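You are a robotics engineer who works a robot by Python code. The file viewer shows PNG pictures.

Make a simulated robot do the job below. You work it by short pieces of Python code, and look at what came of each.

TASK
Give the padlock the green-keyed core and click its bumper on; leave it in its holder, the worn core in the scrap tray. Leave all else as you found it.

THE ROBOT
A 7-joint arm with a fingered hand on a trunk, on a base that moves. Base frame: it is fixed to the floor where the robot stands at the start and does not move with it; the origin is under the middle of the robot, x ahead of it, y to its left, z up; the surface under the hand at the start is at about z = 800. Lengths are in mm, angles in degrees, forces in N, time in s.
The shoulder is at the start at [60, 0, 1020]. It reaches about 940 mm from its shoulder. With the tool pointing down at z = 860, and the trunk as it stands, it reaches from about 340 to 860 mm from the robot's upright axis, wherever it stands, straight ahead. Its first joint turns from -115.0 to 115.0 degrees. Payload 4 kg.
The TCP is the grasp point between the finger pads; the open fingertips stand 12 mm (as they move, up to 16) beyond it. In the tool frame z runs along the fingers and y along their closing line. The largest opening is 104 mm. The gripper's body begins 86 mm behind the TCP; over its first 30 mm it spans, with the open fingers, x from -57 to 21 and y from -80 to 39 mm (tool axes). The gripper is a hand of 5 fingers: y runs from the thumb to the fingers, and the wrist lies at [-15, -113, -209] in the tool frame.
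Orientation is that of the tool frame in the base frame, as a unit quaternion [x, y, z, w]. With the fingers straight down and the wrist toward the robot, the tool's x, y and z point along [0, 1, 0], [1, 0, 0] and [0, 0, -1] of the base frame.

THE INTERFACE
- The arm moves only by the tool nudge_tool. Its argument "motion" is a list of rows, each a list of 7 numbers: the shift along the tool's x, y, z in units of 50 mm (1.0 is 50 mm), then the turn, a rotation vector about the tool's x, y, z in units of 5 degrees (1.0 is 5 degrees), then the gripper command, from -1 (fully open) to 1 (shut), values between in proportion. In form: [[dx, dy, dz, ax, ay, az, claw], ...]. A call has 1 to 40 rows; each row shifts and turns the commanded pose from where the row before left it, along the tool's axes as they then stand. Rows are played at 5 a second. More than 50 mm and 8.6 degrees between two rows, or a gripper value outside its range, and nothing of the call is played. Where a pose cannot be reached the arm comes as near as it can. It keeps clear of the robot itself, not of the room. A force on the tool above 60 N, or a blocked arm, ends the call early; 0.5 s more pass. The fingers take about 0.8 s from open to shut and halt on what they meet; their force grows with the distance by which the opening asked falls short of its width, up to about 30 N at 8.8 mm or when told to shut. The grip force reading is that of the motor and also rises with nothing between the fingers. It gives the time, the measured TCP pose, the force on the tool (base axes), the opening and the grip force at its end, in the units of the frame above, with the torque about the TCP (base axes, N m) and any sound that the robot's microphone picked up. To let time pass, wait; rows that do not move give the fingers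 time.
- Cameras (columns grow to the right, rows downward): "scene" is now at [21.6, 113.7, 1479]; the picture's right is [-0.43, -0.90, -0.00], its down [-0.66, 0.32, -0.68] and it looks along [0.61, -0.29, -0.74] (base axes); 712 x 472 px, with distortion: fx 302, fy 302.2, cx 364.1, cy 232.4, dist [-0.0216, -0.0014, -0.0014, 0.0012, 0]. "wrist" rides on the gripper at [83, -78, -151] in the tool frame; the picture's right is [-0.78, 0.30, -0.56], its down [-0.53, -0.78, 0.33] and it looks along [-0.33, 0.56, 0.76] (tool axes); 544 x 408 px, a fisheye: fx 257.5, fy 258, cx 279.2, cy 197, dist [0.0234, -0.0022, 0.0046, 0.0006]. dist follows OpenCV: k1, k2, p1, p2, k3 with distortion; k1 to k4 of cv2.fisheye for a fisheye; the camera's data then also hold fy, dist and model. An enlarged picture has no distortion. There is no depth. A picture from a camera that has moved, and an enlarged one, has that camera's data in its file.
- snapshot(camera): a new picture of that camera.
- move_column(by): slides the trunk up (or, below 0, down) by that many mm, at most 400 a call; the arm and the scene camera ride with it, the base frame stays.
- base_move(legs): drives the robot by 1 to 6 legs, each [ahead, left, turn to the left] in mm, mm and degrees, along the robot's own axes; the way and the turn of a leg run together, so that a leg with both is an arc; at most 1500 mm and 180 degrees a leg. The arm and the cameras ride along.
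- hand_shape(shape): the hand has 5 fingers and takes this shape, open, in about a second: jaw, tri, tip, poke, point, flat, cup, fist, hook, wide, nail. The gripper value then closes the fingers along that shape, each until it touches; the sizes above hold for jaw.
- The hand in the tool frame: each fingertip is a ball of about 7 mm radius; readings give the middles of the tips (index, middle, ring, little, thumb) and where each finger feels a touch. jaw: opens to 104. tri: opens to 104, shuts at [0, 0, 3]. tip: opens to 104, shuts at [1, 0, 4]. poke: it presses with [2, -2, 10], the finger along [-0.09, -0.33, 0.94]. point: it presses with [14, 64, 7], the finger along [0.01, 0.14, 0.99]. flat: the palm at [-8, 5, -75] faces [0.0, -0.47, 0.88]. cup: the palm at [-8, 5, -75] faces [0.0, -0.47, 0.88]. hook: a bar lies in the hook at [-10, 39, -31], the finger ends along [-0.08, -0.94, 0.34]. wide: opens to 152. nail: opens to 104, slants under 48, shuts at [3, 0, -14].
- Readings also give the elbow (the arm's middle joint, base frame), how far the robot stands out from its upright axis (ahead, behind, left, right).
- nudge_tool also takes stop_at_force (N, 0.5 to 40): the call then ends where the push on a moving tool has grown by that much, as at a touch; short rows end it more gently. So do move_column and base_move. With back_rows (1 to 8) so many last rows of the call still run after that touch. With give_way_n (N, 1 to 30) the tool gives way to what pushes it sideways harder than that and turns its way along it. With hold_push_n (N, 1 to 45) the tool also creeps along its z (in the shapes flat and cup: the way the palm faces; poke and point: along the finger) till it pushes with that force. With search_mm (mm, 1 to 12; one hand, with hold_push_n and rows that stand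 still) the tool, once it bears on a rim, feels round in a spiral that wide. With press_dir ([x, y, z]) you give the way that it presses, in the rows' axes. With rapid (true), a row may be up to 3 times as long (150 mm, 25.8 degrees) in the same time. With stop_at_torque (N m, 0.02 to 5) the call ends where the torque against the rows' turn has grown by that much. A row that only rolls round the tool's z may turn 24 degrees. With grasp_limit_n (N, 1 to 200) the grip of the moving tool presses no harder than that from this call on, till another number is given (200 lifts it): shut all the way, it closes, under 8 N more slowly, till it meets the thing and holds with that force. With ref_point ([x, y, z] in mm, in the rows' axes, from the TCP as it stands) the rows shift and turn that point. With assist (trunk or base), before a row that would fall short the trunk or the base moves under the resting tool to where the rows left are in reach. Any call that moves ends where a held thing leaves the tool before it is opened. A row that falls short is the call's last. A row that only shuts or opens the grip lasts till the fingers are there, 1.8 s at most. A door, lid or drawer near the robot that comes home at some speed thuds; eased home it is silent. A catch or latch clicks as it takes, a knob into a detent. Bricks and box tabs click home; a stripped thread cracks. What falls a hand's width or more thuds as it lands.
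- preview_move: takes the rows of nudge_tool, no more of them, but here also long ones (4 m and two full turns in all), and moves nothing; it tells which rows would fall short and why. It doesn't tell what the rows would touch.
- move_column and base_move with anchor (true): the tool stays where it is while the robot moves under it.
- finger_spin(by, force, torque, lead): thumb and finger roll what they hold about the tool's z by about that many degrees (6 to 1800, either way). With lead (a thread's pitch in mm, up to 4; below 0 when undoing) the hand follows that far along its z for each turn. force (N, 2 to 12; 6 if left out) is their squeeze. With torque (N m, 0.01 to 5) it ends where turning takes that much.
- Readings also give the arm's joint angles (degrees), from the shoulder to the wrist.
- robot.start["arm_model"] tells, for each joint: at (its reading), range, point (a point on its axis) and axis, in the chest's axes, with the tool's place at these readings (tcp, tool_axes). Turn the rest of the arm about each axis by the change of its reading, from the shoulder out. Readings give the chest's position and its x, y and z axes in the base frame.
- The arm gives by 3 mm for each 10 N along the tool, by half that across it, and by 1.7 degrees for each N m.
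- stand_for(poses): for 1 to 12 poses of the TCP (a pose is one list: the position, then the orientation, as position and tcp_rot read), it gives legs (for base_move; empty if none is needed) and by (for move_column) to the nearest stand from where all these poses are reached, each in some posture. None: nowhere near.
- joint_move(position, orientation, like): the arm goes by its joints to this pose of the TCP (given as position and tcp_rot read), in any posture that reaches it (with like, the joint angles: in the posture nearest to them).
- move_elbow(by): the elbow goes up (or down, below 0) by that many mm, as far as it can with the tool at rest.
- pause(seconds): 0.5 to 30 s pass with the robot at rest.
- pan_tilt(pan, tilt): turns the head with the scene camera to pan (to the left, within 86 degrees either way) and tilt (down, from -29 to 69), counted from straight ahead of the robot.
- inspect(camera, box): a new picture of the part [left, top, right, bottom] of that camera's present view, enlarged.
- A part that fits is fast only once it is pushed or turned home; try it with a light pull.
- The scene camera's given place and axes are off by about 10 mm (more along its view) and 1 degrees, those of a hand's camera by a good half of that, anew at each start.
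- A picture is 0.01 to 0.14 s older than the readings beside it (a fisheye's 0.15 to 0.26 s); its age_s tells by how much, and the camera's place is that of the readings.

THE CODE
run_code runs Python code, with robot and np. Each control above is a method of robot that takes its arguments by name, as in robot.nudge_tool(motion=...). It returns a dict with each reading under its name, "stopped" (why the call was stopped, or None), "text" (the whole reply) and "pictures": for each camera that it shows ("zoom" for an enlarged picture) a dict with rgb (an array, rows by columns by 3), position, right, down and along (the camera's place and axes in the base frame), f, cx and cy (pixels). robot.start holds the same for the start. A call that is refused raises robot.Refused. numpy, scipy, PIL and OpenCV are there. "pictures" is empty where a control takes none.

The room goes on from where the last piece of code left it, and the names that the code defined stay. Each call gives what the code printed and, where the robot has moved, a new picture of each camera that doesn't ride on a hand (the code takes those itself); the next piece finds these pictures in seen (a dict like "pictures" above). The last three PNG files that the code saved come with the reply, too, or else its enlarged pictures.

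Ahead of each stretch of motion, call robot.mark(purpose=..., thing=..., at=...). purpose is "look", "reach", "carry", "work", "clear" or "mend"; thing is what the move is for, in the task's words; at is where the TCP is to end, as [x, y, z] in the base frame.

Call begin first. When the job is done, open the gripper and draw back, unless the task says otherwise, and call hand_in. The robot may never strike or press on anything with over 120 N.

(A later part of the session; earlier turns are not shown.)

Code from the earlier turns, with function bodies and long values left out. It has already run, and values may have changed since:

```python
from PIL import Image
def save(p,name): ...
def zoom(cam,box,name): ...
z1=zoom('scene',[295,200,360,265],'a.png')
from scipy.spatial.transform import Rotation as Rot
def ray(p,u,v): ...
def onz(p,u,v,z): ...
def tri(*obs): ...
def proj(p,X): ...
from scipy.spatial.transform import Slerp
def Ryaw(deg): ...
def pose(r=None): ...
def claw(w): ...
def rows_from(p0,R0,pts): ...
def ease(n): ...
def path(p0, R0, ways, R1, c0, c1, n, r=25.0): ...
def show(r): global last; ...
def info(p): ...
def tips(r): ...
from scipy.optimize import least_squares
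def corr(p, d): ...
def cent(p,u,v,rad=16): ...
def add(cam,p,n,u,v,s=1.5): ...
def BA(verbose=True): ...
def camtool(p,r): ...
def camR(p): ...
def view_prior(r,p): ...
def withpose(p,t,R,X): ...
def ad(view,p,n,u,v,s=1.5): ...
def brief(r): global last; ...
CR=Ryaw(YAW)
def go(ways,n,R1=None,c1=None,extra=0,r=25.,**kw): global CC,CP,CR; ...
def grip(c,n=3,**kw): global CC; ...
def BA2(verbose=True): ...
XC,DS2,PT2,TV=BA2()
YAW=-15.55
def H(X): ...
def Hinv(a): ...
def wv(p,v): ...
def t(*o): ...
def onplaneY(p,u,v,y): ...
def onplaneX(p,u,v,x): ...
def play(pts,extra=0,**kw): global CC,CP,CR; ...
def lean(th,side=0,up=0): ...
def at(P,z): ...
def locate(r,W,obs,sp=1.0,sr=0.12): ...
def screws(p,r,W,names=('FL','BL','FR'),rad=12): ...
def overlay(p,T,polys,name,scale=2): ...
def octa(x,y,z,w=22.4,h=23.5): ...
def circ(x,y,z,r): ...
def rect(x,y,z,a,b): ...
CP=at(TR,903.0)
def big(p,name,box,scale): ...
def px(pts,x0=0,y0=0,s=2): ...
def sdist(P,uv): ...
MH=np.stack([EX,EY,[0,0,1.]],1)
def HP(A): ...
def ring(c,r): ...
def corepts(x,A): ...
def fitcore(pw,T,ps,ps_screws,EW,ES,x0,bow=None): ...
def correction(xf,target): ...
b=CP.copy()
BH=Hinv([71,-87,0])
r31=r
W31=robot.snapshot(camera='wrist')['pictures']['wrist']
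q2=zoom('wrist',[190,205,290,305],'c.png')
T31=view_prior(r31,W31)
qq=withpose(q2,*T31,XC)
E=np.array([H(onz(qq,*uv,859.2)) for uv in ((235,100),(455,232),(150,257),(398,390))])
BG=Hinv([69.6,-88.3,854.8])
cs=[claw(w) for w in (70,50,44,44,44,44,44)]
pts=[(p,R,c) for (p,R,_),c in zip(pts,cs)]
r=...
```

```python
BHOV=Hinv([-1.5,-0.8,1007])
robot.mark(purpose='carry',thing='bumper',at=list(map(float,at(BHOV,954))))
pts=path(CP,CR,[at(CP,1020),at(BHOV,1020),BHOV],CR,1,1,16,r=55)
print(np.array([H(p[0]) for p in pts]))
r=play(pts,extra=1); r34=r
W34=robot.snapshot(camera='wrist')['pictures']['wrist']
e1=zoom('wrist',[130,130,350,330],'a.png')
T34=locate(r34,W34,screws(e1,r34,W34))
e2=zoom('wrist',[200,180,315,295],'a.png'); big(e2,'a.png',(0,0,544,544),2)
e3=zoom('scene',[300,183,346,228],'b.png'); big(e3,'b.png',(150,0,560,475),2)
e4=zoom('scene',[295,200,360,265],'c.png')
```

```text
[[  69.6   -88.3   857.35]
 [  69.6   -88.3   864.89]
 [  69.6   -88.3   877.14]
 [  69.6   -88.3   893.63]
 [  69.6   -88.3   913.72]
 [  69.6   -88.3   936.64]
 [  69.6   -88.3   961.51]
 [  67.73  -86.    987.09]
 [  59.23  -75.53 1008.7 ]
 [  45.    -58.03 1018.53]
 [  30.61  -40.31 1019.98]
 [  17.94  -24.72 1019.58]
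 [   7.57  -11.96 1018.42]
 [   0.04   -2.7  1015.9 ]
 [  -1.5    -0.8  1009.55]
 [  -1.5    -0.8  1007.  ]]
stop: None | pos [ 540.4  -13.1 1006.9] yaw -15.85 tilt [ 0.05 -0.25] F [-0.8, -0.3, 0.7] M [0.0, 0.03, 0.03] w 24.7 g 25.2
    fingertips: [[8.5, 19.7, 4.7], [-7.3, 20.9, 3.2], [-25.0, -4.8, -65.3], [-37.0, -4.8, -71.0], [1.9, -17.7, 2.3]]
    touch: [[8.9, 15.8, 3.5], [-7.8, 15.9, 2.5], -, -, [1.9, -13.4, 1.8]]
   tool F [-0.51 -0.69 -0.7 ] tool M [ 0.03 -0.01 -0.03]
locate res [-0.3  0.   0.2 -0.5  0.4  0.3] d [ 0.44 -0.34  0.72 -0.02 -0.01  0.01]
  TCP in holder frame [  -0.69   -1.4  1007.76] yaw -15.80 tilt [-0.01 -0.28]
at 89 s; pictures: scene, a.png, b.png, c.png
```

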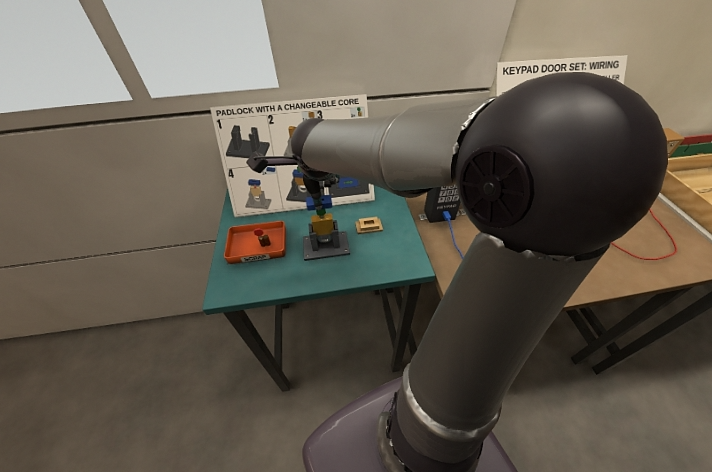

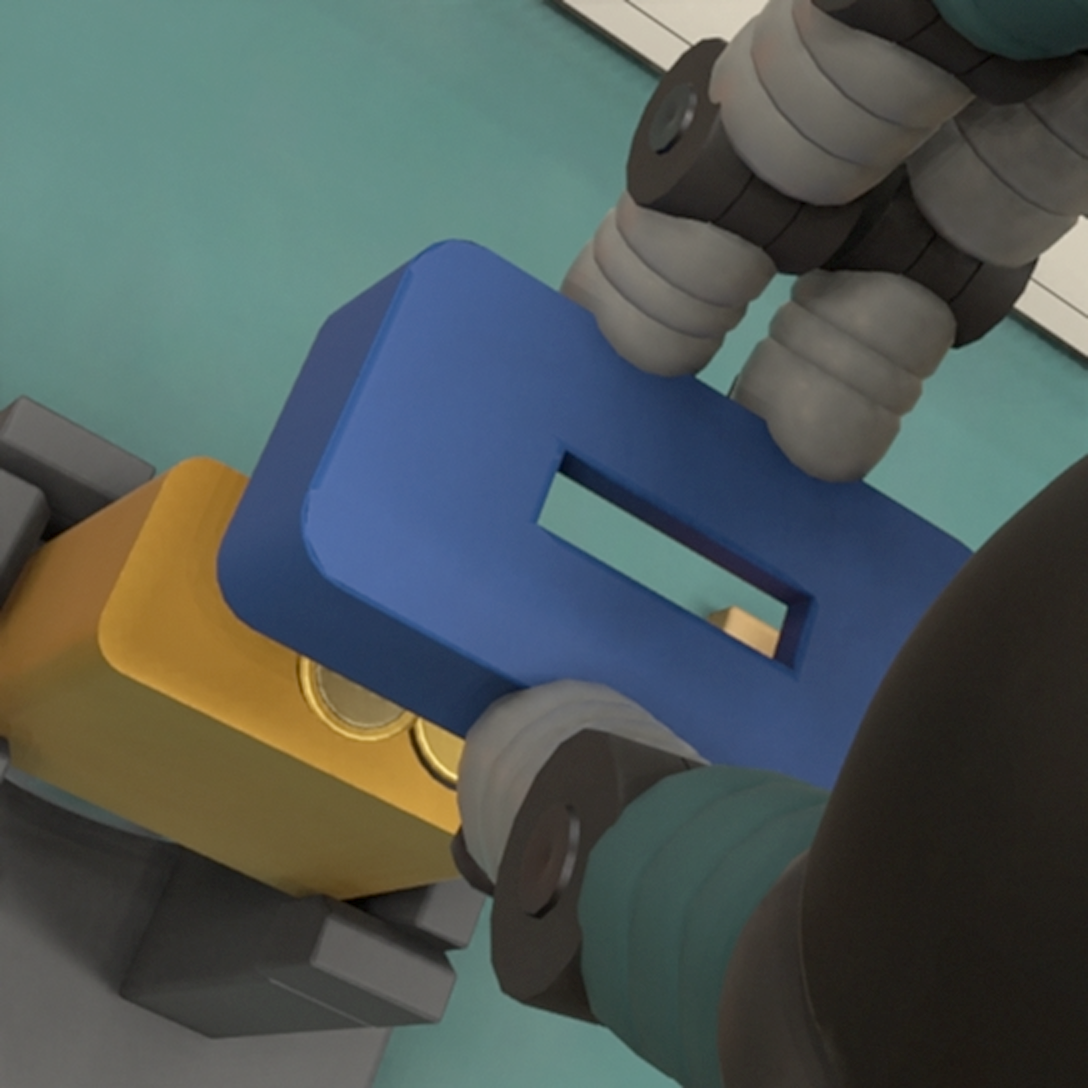

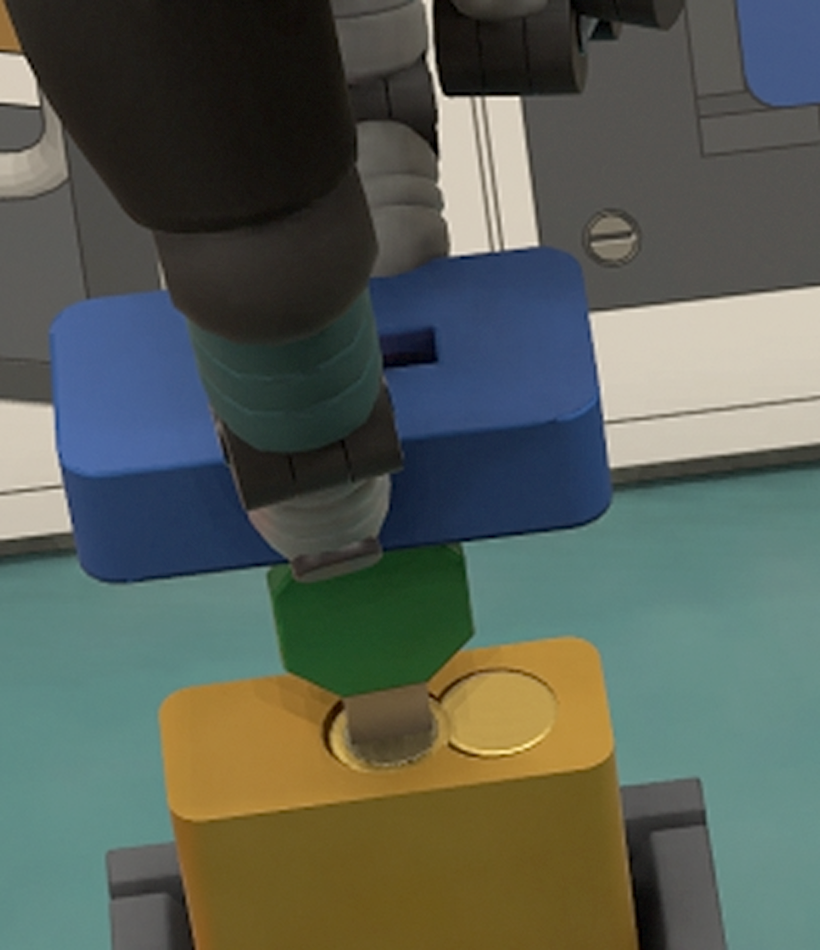

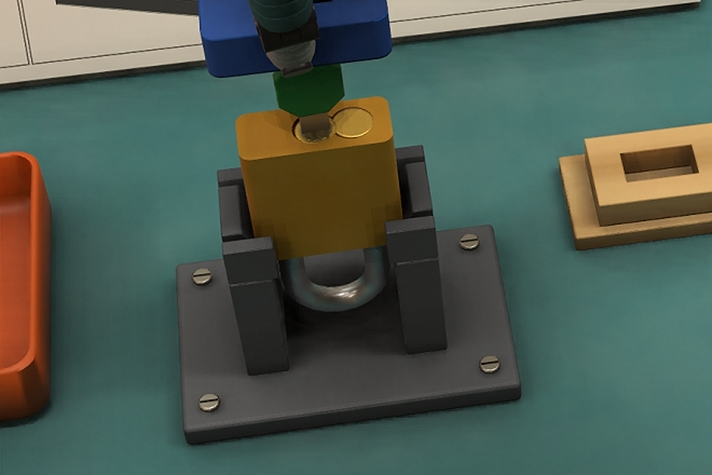

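```python
def ldist(q,A,B,uv):
    a,b=proj(q,[A,B]); d=(b-a)/np.linalg.norm(b-a); n=np.array([d[1],-d[0]])
    return [n@(u-a) for u in uv]
def fitbump(pw,T,ps,scr,LW,LS,x0):
    qw=withpose(pw,*T,XC)
    def model(x):
        a,b,h,sa,sb=x[6:11]; bx,by,byaw=x[11:14]
        P=lambda *A: corepts(x,[A])[0]
        xb=np.array([bx,by,953,0,0,byaw]); B=lambda *A: corepts(xb,[A])[0]
        return dict(tb=(P(a,b,0),P(-a,b,0)),tf=(P(a,-b,0),P(-a,-b,0)),tl=(P(a,b,0),P(a,-b,0)),tr=(P(-a,b,0),P(-a,-b,0)),
                    bf=(P(a,-b,-h),P(-a,-b,-h)),bl=(P(a,b,-h),P(a,-b,-h)),
                    sBL=(P(sa,sb,0),),sBR=(P(-sa,sb,0),),sFL=(P(sa,-sb,0),),sFR=(P(-sa,-sb,0),),
                    Lf=(B(25,-11,0),B(-25,-11,0)),Lb=(B(25,11,0),B(-25,11,0)),Ll=(B(25,11,0),B(25,-11,0)),Lr=(B(-25,11,0),B(-25,-11,0)))
    def f(x):
        M=model(x); ds=DS2+x[14:20]; qs=corr(ps,ds); res=[]
        for q,L in ((qw,LW),(qs,LS)):
            for k,uv in L.items():
                if len(M[k])==1: res+=list(proj(q,M[k][0])[0]-uv[0])
                else: res+=ldist(q,*M[k],uv)
        for p,n,u,v in scr: res+=list((proj(corr(p,ds),PT2[n])[0]-[u,v])/1.0)
        res+=list(x[14:20]/[2,2,2,.2,.2,.2])+list((x[6:11]-[29,14.85,16,12.3,3.3])/.3)+list(x[11:14]/[1,1,.7])
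        return np.array(res)
    s=least_squares(f,np.r_[x0,29,14.85,16,12.3,3.3,0,0,0,np.zeros(6)],loss='soft_l1',f_scale=1.5)
    x=s.x; cov=np.linalg.inv(s.jac.T@s.jac)
    print('cost',s.cost,'max',np.abs(s.fun).max()); print('top centre',x[:3],'rot',x[3:6],'+-',np.sqrt(np.diag(cov))[:6]); print('dims',x[6:11],'body x,y,yaw',x[11:14])
    return x,model(x),corr(ps,DS2+x[14:20])
LW=dict(sBL=px([(563,449)]),sBR=px([(818,599)]),sFR=px([(797,676)]),sFL=px([(534,523)]),
        tb=px([(485,249),(555,290),(880,490),(965,545)]),tf=px([(335,587),(520,686)]),tl=px([(403,268),(310,487)]),
        bf=px([(250,627),(460,736)]),bl=px([(318,333),(225,540)]),Lf=px([(125,672),(450,832)]),Ll=px([(161,482),(102,625)]),Lb=px([(222,463),(245,476)]))
LS=dict(sBR=px([(435,326)],150),sFR=px([(437,362)],150),tb=px([(90,300),(165,293),(460,256),(540,247)],150),tf=px([(110,477),(220,464),(410,441),(550,423)],150),
        bf=px([(130,582),(260,567),(480,541),(570,529)],150),tl=px([(52,340),(60,450)],150),tr=px([(584,280),(599,390)],150),
        Lf=px([(205,820),(580,772)],150),Lb=px([(200,686),(565,637)],150),Ll=px([(160,715),(168,795)],150),Lr=px([(603,665),(613,745)],150))
scr=[(e4,'FL',209,402),(e4,'FR',490,364),(e4,'BR',470,241),(e4,'BL',202,276)]
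xb,Mb,qs=fitbump(e2,T34,e3,scr,LW,LS,[0,0,1010,0,0,0])
polys=[np.array(v) for v in Mb.values() if len(v)==2]+[np.array([Mb[k][0] for k in ('sBL','sBR','sFR','sFL')])]
overlay(e2,T34,polys,'a.png'); overlay(qs,None,polys+[octa(xb[11],xb[12]-2,974)],'b.png')
for uv in px([(281,667),(474,630),(345,697),(428,682),(268,575),(463,548)],150): print(onplaneY(qs,*uv,xb[12]-2))
```

```text
cost 25.85577044547836 max 3.4725936828895088
top centre [   0.24   -2.06 1011.26] rot [-0.39  0.43  0.01] +- [0.16 0.17 0.34 0.45 0.35 0.26]
dims [28.92 14.5  15.63 12.34  3.22] body x,y,yaw [-0.09 -0.28 -0.98]
[ 10.25  -2.28 966.84]
[-11.76  -2.28 968.92]
[  3.72  -2.28 960.95]
[ -5.8   -2.28 961.7 ]
[  9.96  -2.28 981.11]
[-11.79  -2.28 981.64]
at 89 s; pictures: a.png, b.png
```

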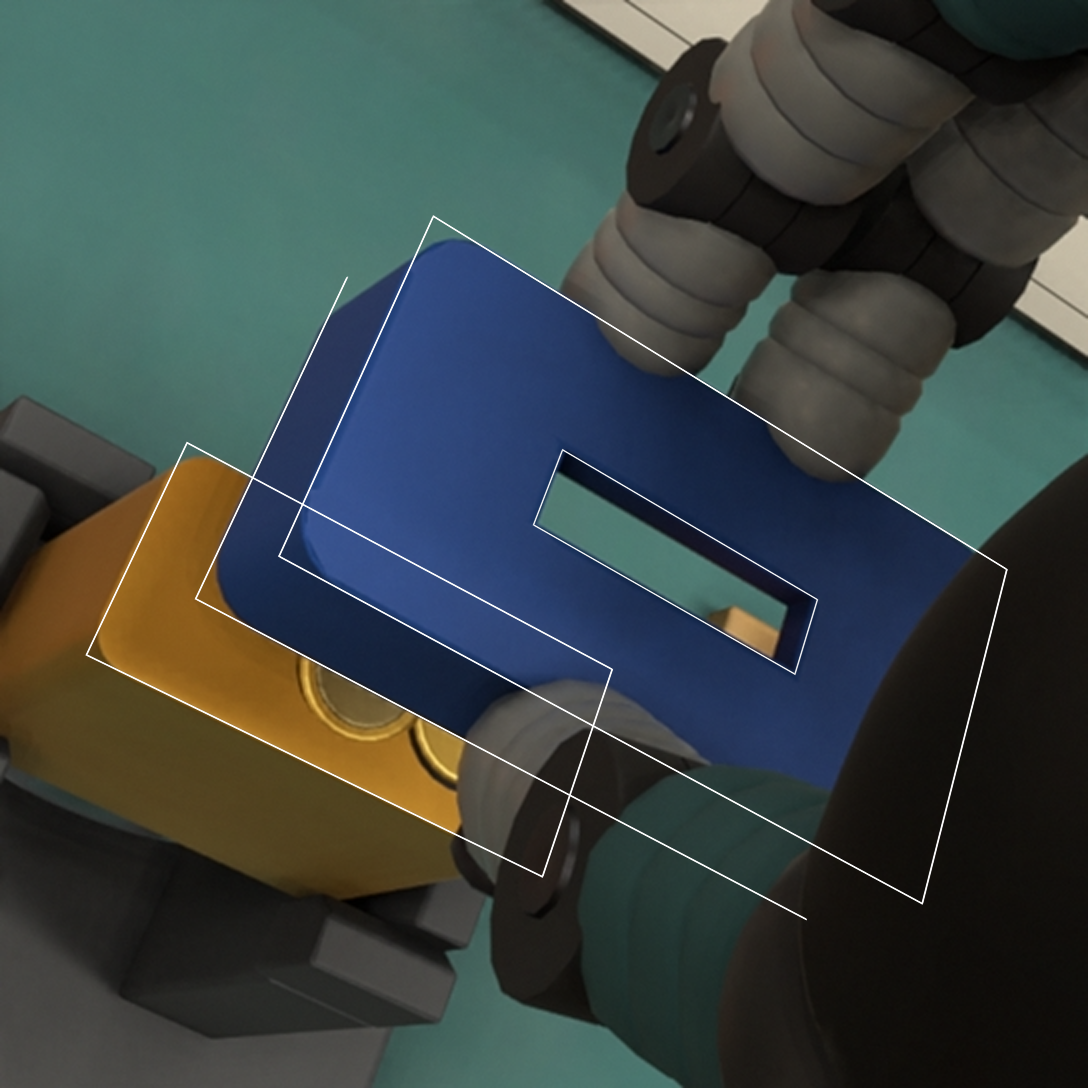

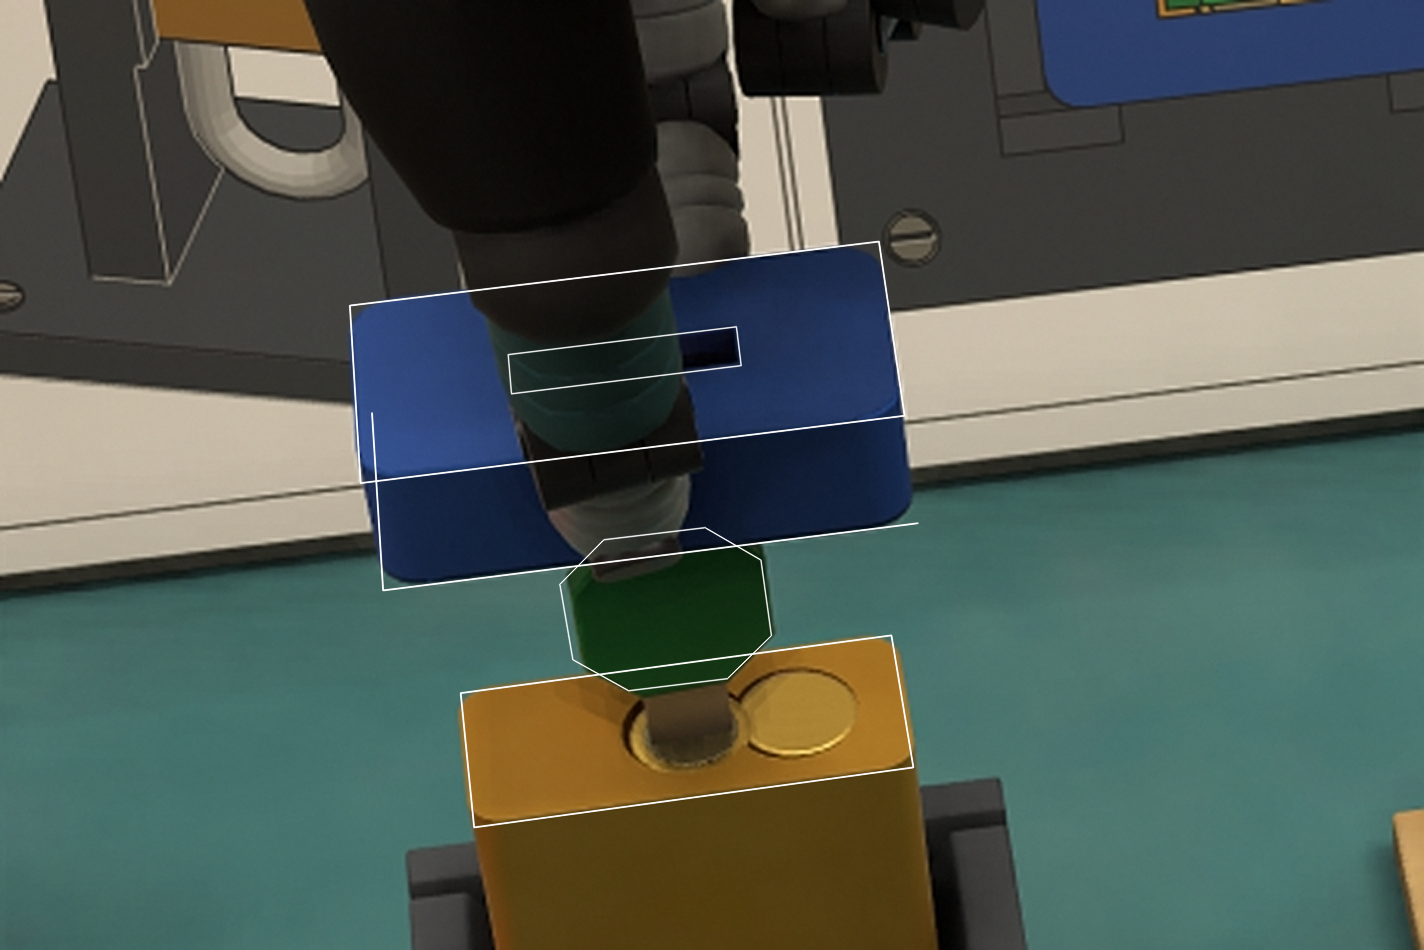

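```python
def bcorr(xb,T,target,yaw):
    Rm=Rot.from_rotvec(np.radians(xb[3:6])); Rt=Rot.from_rotvec([0,0,np.radians(yaw)])
    Q,_=Rot.align_vectors([[0,0,1],MH@Rt.apply([1,0,0])],[MH@Rm.apply([0,0,1]),MH@Rm.apply([1,0,0])])
    return CP+(HP(target)+Q.apply(T[0]-HP(xb[:3]))-T[0]),Q*CR
Pn,Rn=bcorr(xb,T34,[-0.4,-0.3,1011.26],-1.0)
print(H(CP),H(Pn))
robot.mark(purpose='work',thing='bumper',at=list(map(float,Pn-[0,0,54.4])))
pts=[(0.5*(CP+Pn)-[0,0,2],Slerp([0,1],Rot.concatenate([CR,Rn]))([.5])[0],1.0)]+[(Pn-[0,0,h],Rn,1.0) for h in (6,11,16,20,23,26,30,34,37.5,39.5,40.5)]
r=play(pts,extra=1,stop_at_force=3); r35=r
W35=robot.snapshot(camera='wrist')['pictures']['wrist']
e1=zoom('wrist',[130,130,350,330],'a.png')
T35=locate(r35,W35,screws(e1,r35,W35))
e2=zoom('wrist',[200,180,315,295],'a.png'); big(e2,'a.png',(0,0,544,544),2)
e3=zoom('scene',[300,192,346,237],'b.png'); big(e3,'b.png',(150,0,560,475),2)
e4=zoom('scene',[295,200,360,265],'c.png')
```

```text
[  -1.5   -0.8 1007. ] [  -2.1    1.  1007. ]
stop: None | pos [544.1 -10.9 967.7] yaw -14.70 tilt [0.36 0.28] F [0.7, -0.4, -0.7] M [0.02, 0.01, -0.03] w 24.6 g 24.9
    fingertips: [[8.5, 19.7, 4.7], [-7.3, 20.9, 3.2], [-25.0, -4.8, -65.3], [-37.0, -4.8, -71.0], [-0.8, -18.4, 1.8]]
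    touch: [[9.1, 14.0, 2.8], [-9.2, 16.2, 2.6], -, -, [0.6, -13.3, 2.0]]
   tool F [-0.21  0.78  0.7 ] tool M [0.01 0.02 0.03]
locate res [ 0.1  0.1  0.4  0.1 -0.2  0.1] d [-0.62 -1.54  0.04  0.   -0.04  0.01]
  TCP in holder frame [  0.21   1.55 968.04] yaw -14.68 tilt [0.25 0.14]
at 91 s; pictures: scene, a.png, b.png, c.png
```

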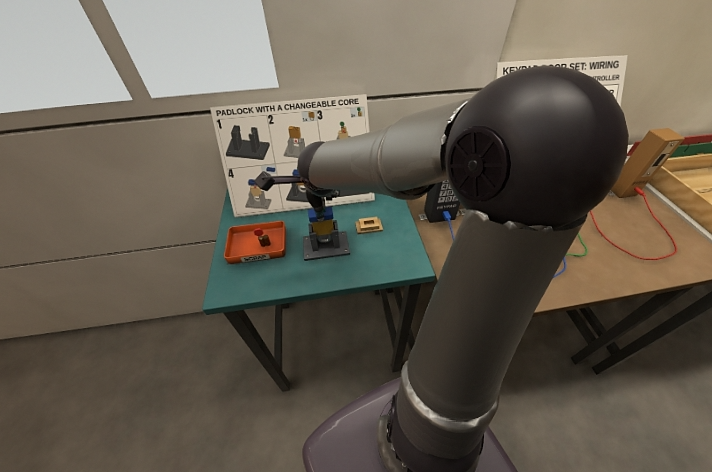

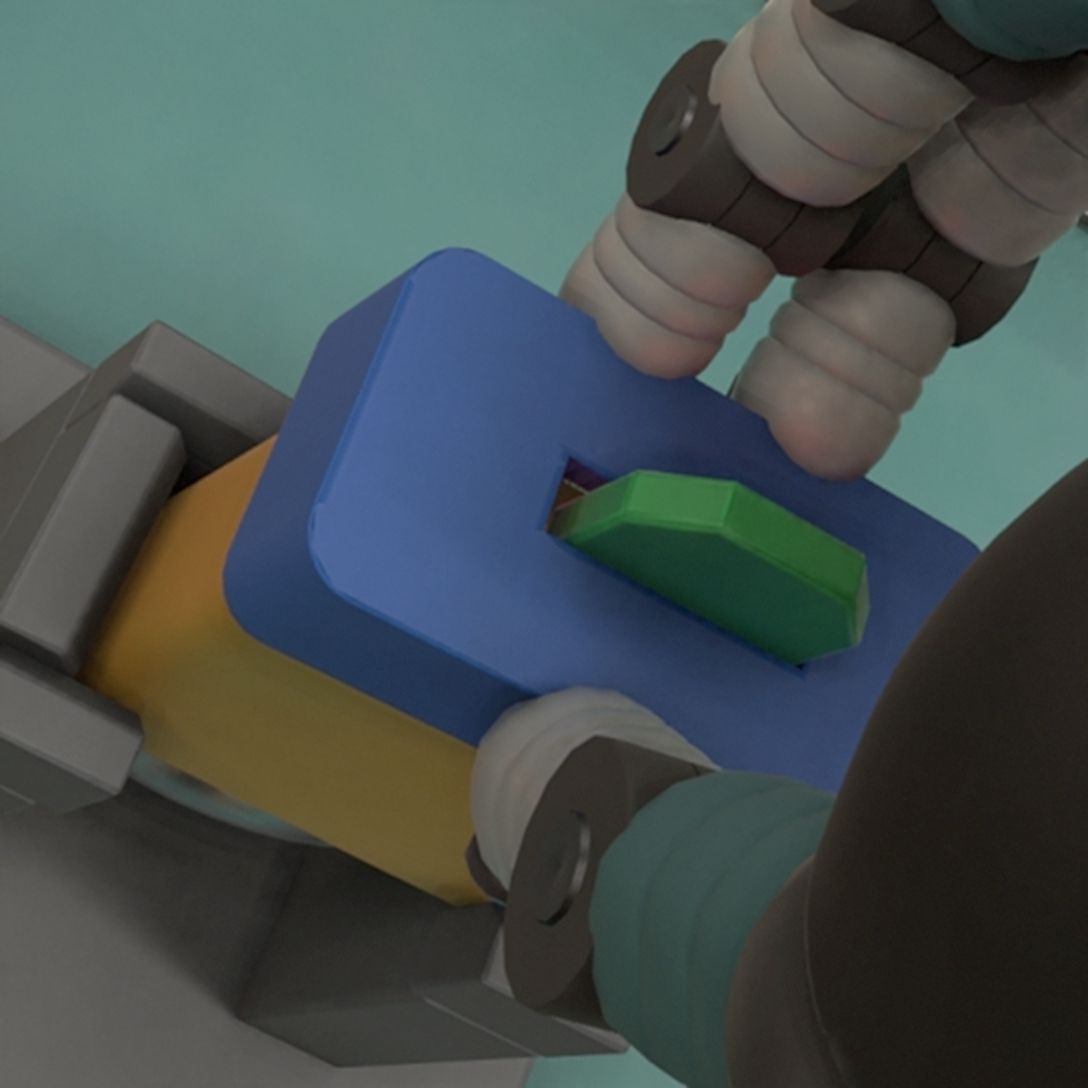

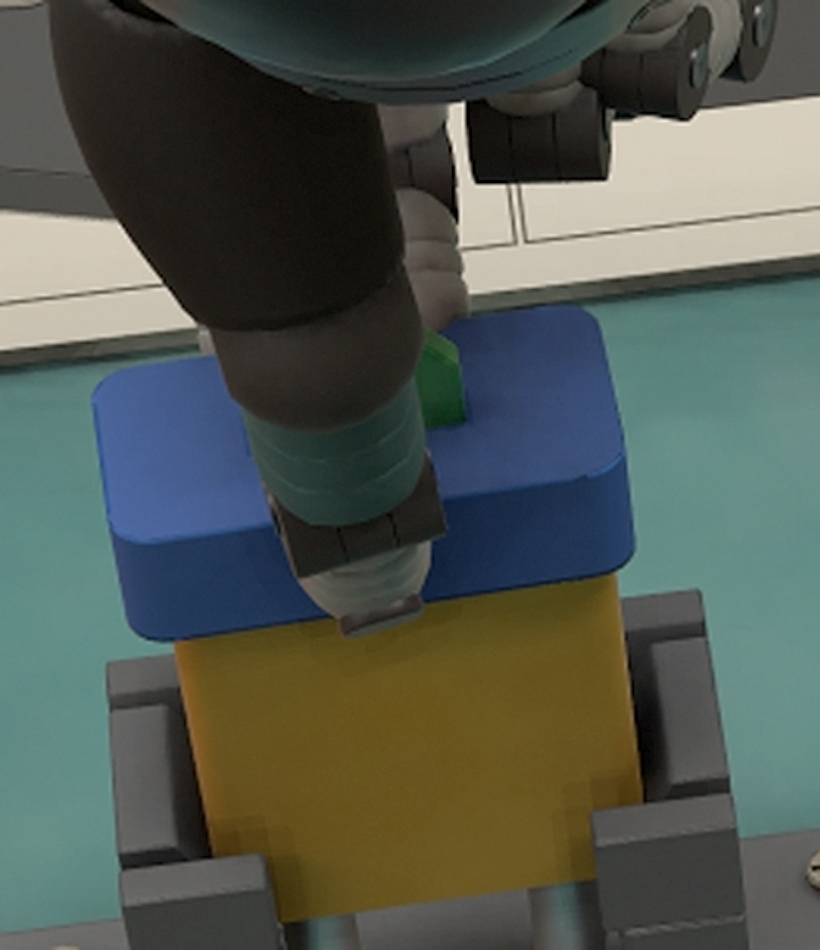

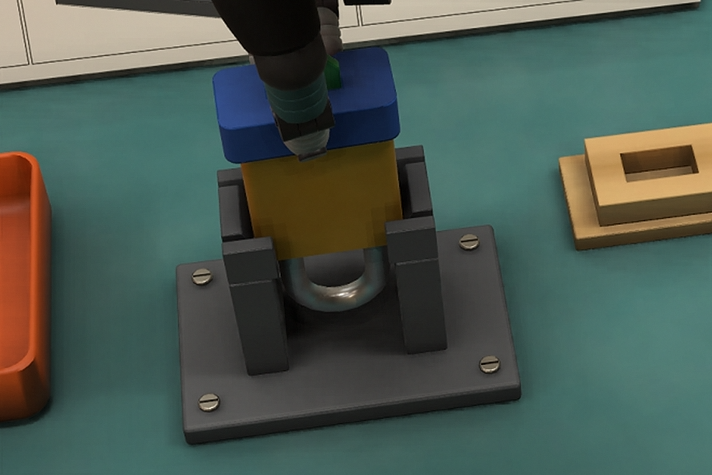

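```python
LW=dict(sBL=px([(568,453)]),sFR=px([(803,676)]),sFL=px([(542,534)]),
        tb=px([(485,256),(555,295),(880,488),(965,540)]),tf=px([(345,600),(525,693)]),tl=px([(405,278),(315,503)]),
        bf=px([(255,640),(470,745)]),bl=px([(322,340),(229,552)]))
LS=dict(sFR=px([(468,424)],150),tb=px([(135,368),(210,358),(480,315),(560,306)],150),tf=px([(160,540),(265,526),(450,497),(580,478)],150),
        bf=px([(180,640),(310,622),(450,598),(600,576)],150),tl=px([(93,405),(108,515)],150),tr=px([(603,337),(623,440)],150))
scr=[(e4,'FL',209,402),(e4,'FR',490,364),(e4,'BR',470,241),(e4,'BL',202,276)]
xb2,Mb,qs=fitbump(e2,T35,e3,scr,LW,LS,[0,0,971,0,0,0])
polys=[np.array(v) for v in Mb.values() if len(v)==2]+[np.array([Mb[k][0] for k in ('sBL','sBR','sFR','sFL')])]
overlay(e2,T35,polys,'a.png'); overlay(qs,None,polys,'b.png')
```

```text
cost 11.769129461597377 max 1.9206840590439447
top centre [  0.58   0.78 971.75] rot [-0.96  0.03 -2.25] +- [0.2  0.25 0.49 0.49 0.37 0.26]
dims [28.95 14.54 15.66 12.24  3.36] body x,y,yaw [-0.  0. -0.]
at 91 s; pictures: a.png, b.png
```

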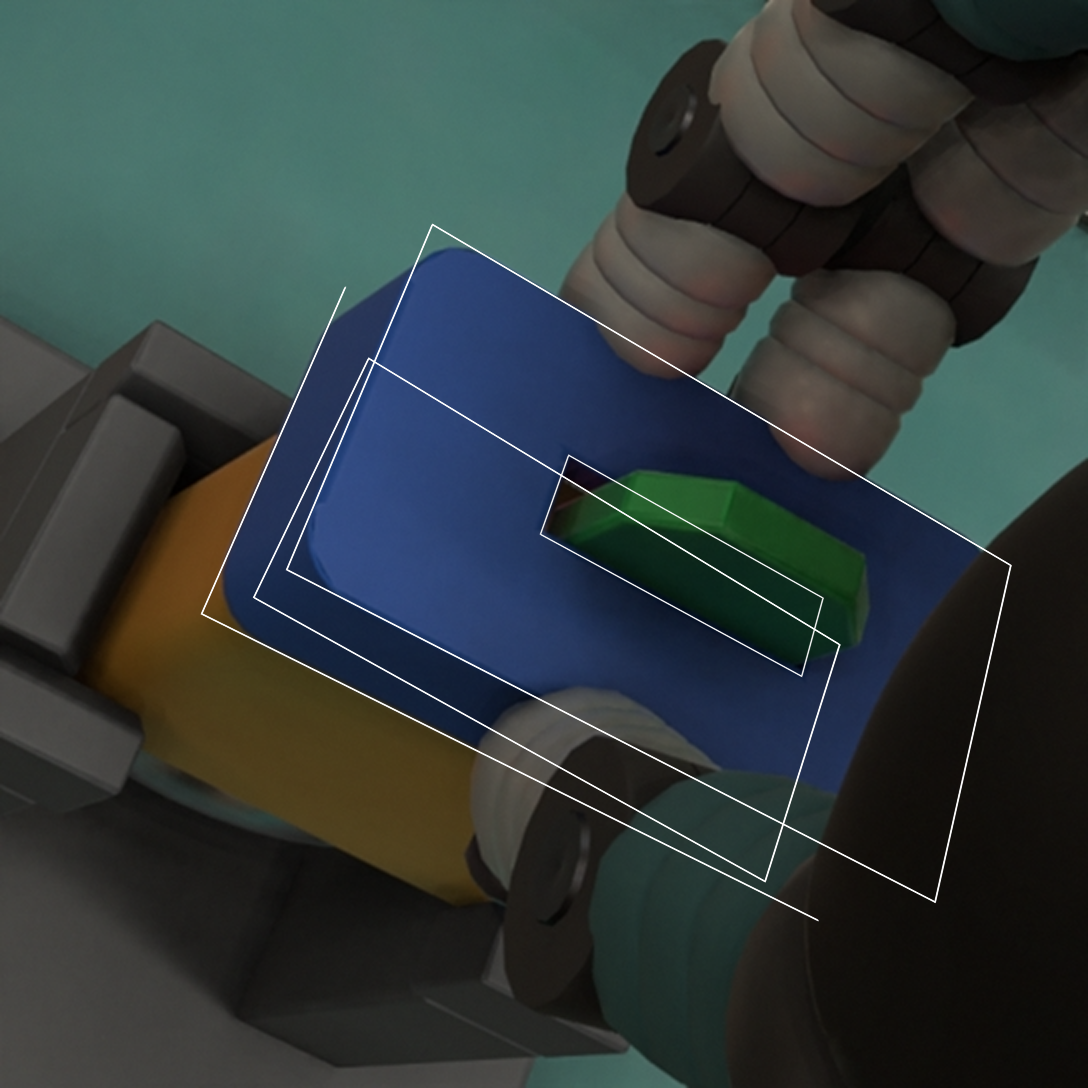

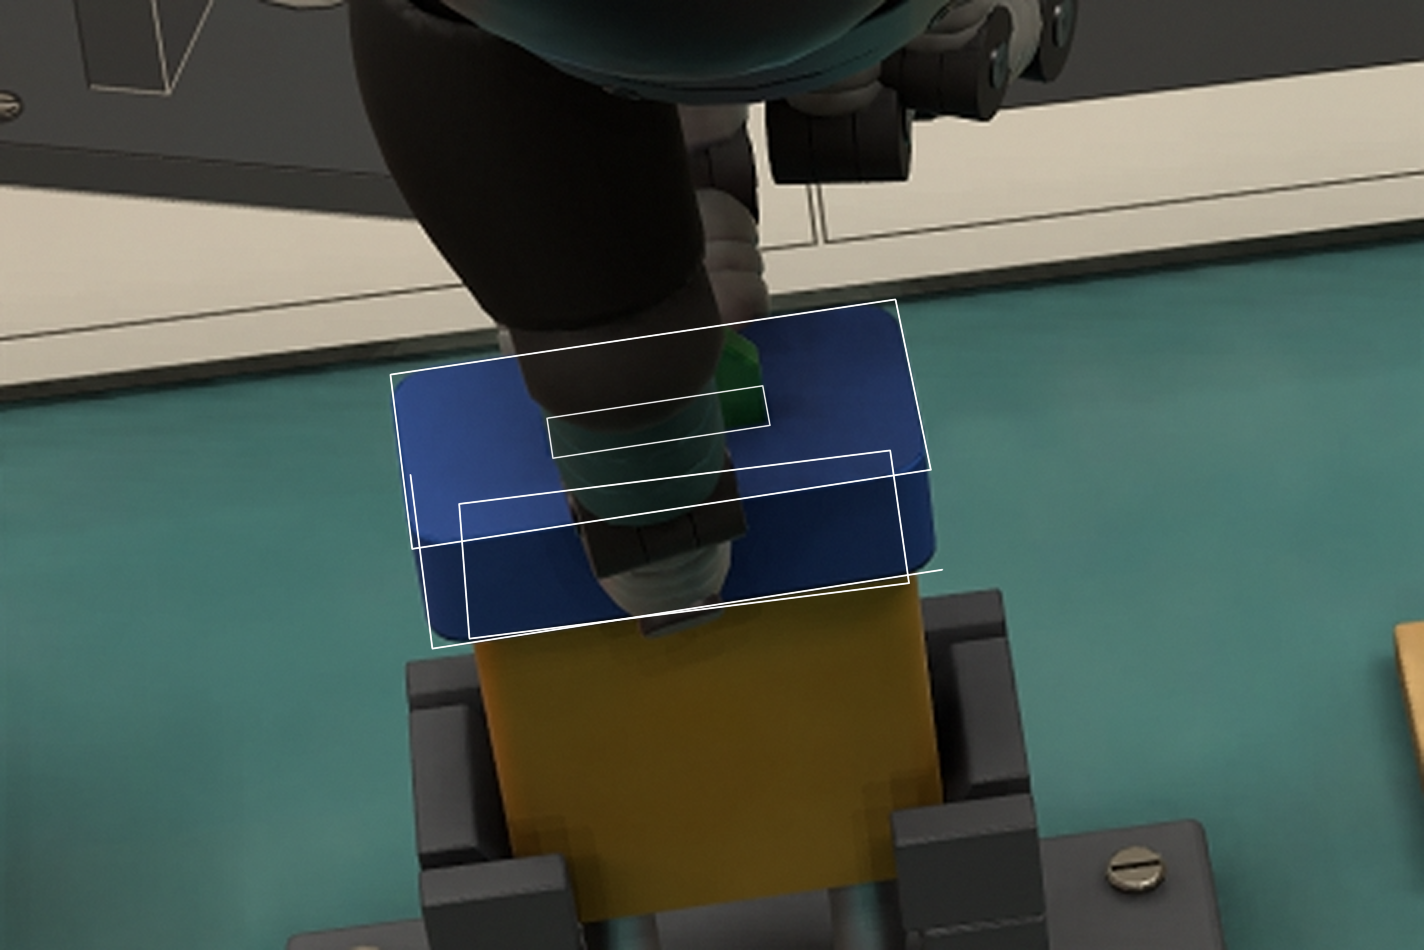

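```python
Pn,Rn=bcorr(xb2,T35,[-0.25,-0.25,971.75],-0.9)
print(H(CP),H(Pn))
pts=[(Pn-[0,0,h],Rn,1.0) for h in (0.7,1.7,2.8,4,5.5,7.5,9.5,11.5,13,14.3,15.5,16.5)]
r=play(pts,extra=1,stop_at_force=5); r36=r
W36=robot.snapshot(camera='wrist')['pictures']['wrist']
e1=zoom('wrist',[130,130,350,330],'a.png')
T36=locate(r36,W36,screws(e1,r36,W36))
e2=zoom('wrist',[200,180,315,295],'a.png')
e3=zoom('scene',[300,192,346,237],'b.png')
```

```text
[ -2.1   1.  966.5] [ -2.94   0.03 966.51]
stop: None | pos [543.8 -12.4 954.1] yaw -16.11 tilt [1.56 0.03] F [1.1, 0.5, 3.5] M [-0.01, 0.0, 0.04] w 24.1 g 24.7
    fingertips: [[8.7, 19.0, 4.1], [-7.3, 20.9, 3.2], [-25.0, -4.8, -65.3], [-37.0, -4.8, -71.0], [1.1, -18.3, 1.7]]
    touch: [[8.3, 15.2, 3.5], [-8.6, 16.2, 2.5], -, -, [1.4, -13.9, 1.2]]
    heard: snap
   tool F [ 0.81  1.01 -3.47] tool M [-0.   -0.01 -0.04]
locate res [ 0.  -0.1  0.4  0.6 -0.2 -0.2] d [-0.43 -0.98 -0.44  0.   -0.03  0.01]
  TCP in holder frame [ -1.09   0.53 953.88] yaw -16.10 tilt [ 1.55 -0.07]
at 94 s; pictures: scene, a.png, b.png
```

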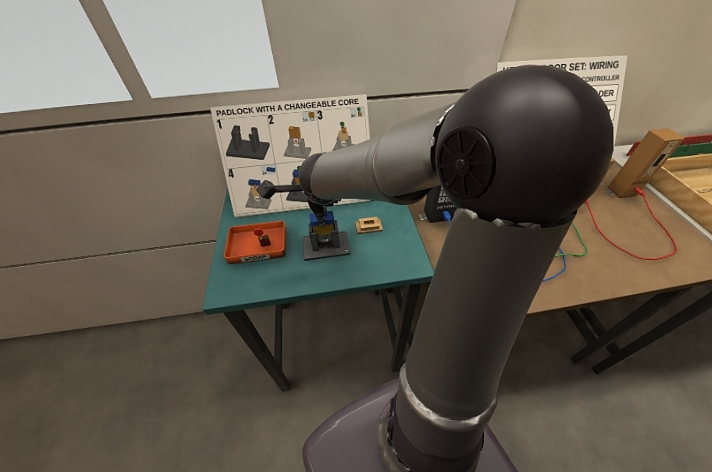

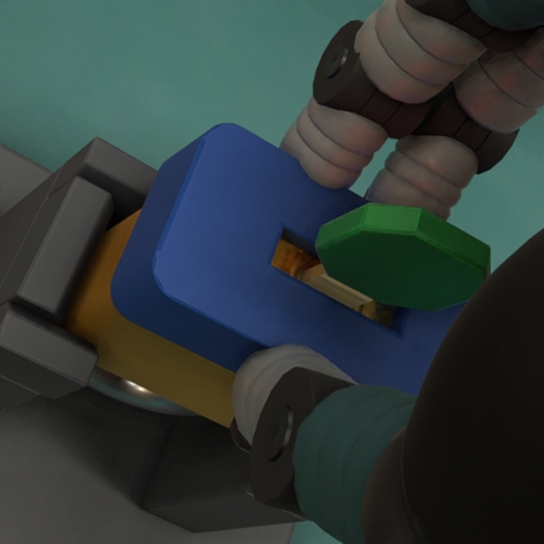

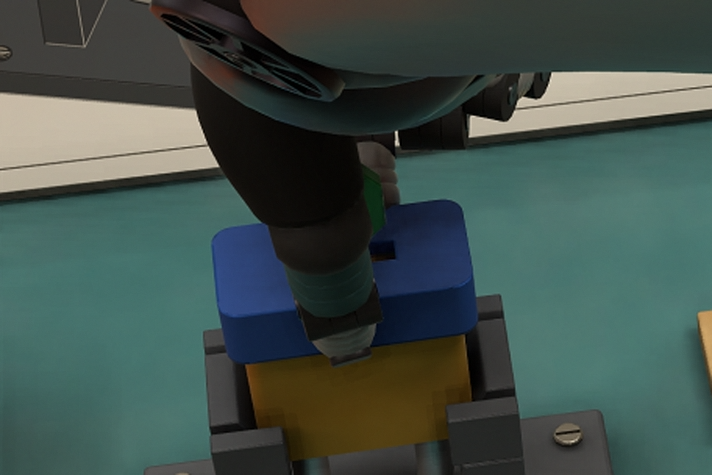

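```python
b=CP.copy()
r=play([(b-[0,0,1],CR,1.0),(b-[0,0,2.2],CR,1.0)],extra=2); r37=r
f1=zoom('wrist',[200,180,315,295],'a.png')
r=play([(b+[0,0,h],CR,1.0) for h in (-0.5,1.5,3.2,4.6,5.5)],extra=3); r38=r
f2=zoom('wrist',[200,180,315,295],'b.png')
f3=zoom('scene',[295,200,360,265],'c.png')
```

```text
stop: None | pos [543.9 -12.4 953.6] yaw -16.11 tilt [ 1.63 -0.07] F [0.5, 0.8, 8.1] M [0.0, 0.02, 0.0] w 24.3 g 25.6
    mean force: [-1.52, 0.84, 7.8]
    fingertips: [[8.7, 19.0, 4.1], [-7.3, 20.9, 3.2], [-25.0, -4.8, -65.3], [-37.0, -4.8, -71.0], [1.1, -18.3, 1.7]]
    touch: [[9.5, 14.8, 3.4], [-9.9, 16.1, 1.8], -, -, [1.1, -13.3, 2.0]]
   tool F [ 0.44 -1.48 -7.84] tool M [ 0.02 -0.01 -0.  ]
stop: None | pos [542.3 -14.5 953.6] yaw -16.26 tilt [ 1.38 -0.11] F [0.0, 0.2, -3.3] M [0.02, 0.02, 0.0] w 24.4 g 25.2
    mean force: [-0.32, 0.5, -3.13]
    fingertips: [[8.7, 19.0, 4.1], [-7.3, 20.9, 3.2], [-25.0, -4.8, -65.3], [-37.0, -4.8, -71.0], [1.1, -18.3, 1.7]]
    touch: [[8.7, 15.1, 4.2], [-7.8, 16.0, 2.2], -, -, [1.6, -13.9, 2.1]]
   tool F [ 0.38 -0.52  3.12] tool M [0.02 0.01 0.  ]
at 97 s; pictures: scene, a.png, b.png, c.png
```

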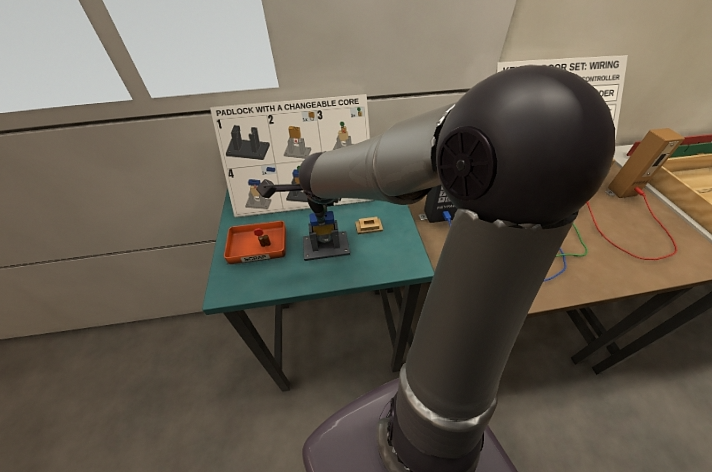

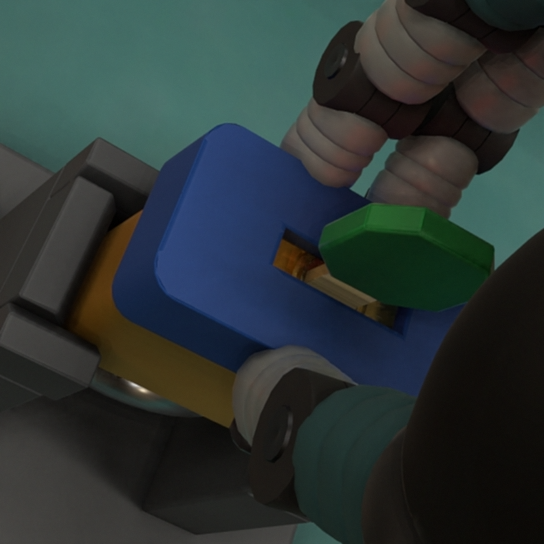

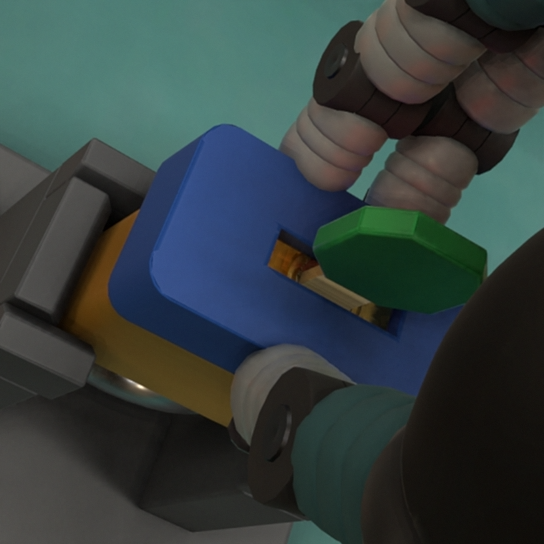

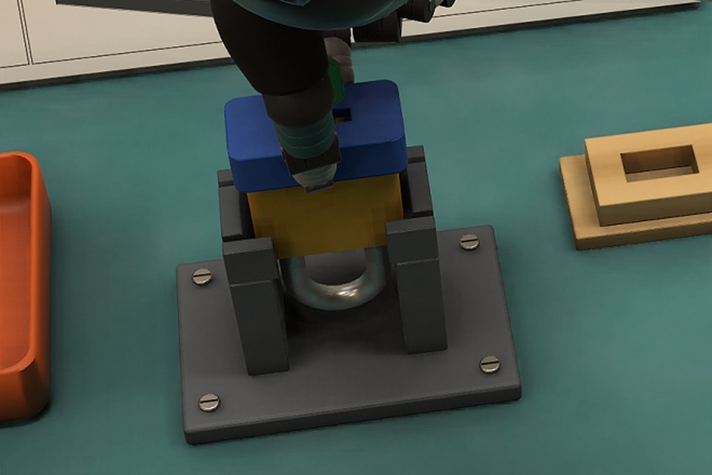

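```python
END=Hinv([-20,-40,1085])
robot.mark(purpose='clear',thing='padlock',at=list(map(float,END)))
b=CP-[0,0,3]
pre=[(CP-[0,0,1.8],CR,1.0),(b,CR,1.0),(b,CR,claw(32)),(b,CR,claw(46)),(b+[0,0,1],CR,claw(56))]
rest=path(b+[0,0,1],CR,[at(b,1040),END],CR,claw(56),-1,9,r=30)
r=play(pre+rest,extra=1,grasp_limit_n=200); r39=r
W39=robot.snapshot(camera='wrist')['pictures']['wrist']
d1=zoom('scene',[295,200,360,265],'a.png')
d2=zoom('scene',[200,150,440,315],'b.png')
print(proj(W39,[Hinv([0,0,950])]))
uv=proj(withpose(W39,*view_prior(r39,W39),XC),[Hinv([0,0,930])])[0]
d3=zoom('wrist',[int(uv[0]-55),int(uv[1]-55),int(uv[0]+55),int(uv[1]+55)],'c.png')
Image.fromarray(np.hstack([z1['rgb'][:,150:560],d1['rgb'][:,150:560]])).save('a.png')
```

```text
stop: None | pos [ 498.3  -20.6 1085.9] yaw -16.26 tilt [ 1.44 -0.21] F [0.0, 0.0, -0.2] M [-0.01, 0.0, 0.01] w 104.0 g 0.1
    fingertips: [[8.8, 59.3, 3.0], [-8.1, 59.1, 4.0], [-24.8, -7.2, -55.2], [-35.7, -7.8, -61.5], [0.6, -59.5, 2.2]]
   tool F [-0.   -0.01  0.2 ] tool M [-0.   -0.01 -0.01]
[[215.29 231.99]]
at 101 s; pictures: scene, b.png, c.png, a.png
```

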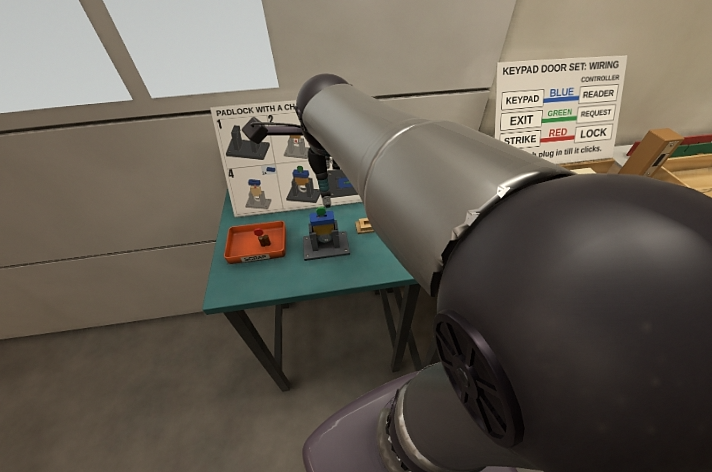

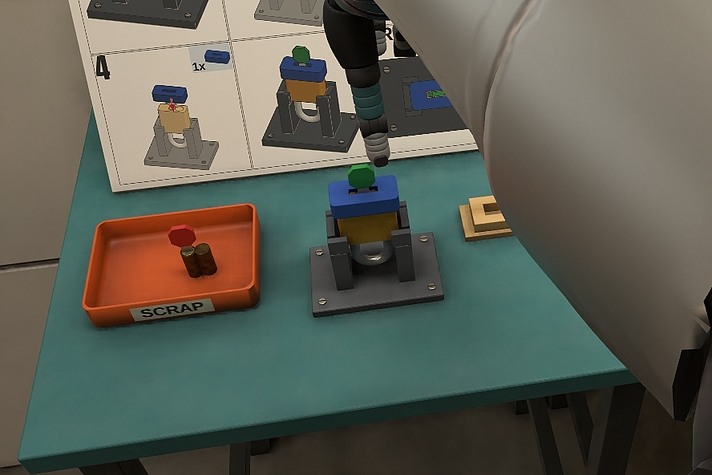

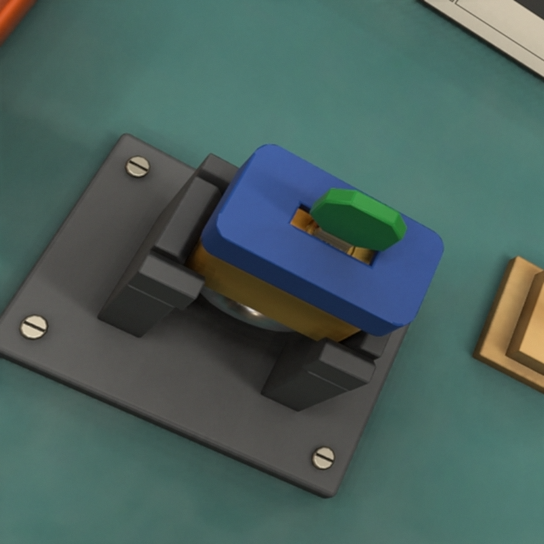

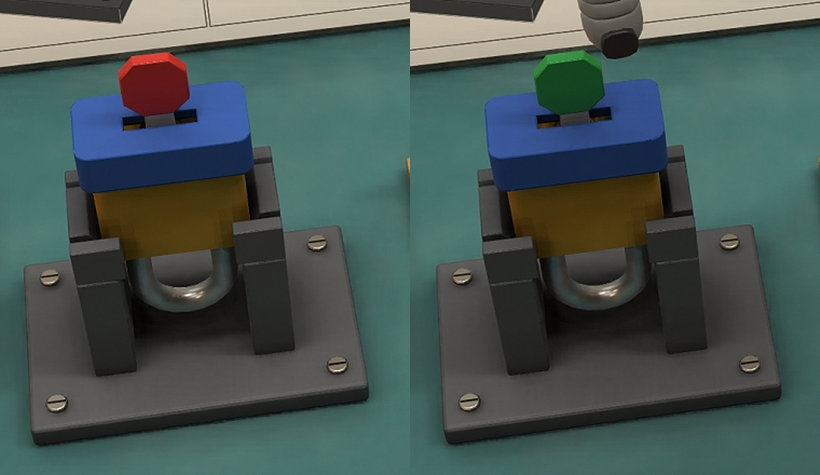

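Request:
hand_in()

```text
Handed in.
```

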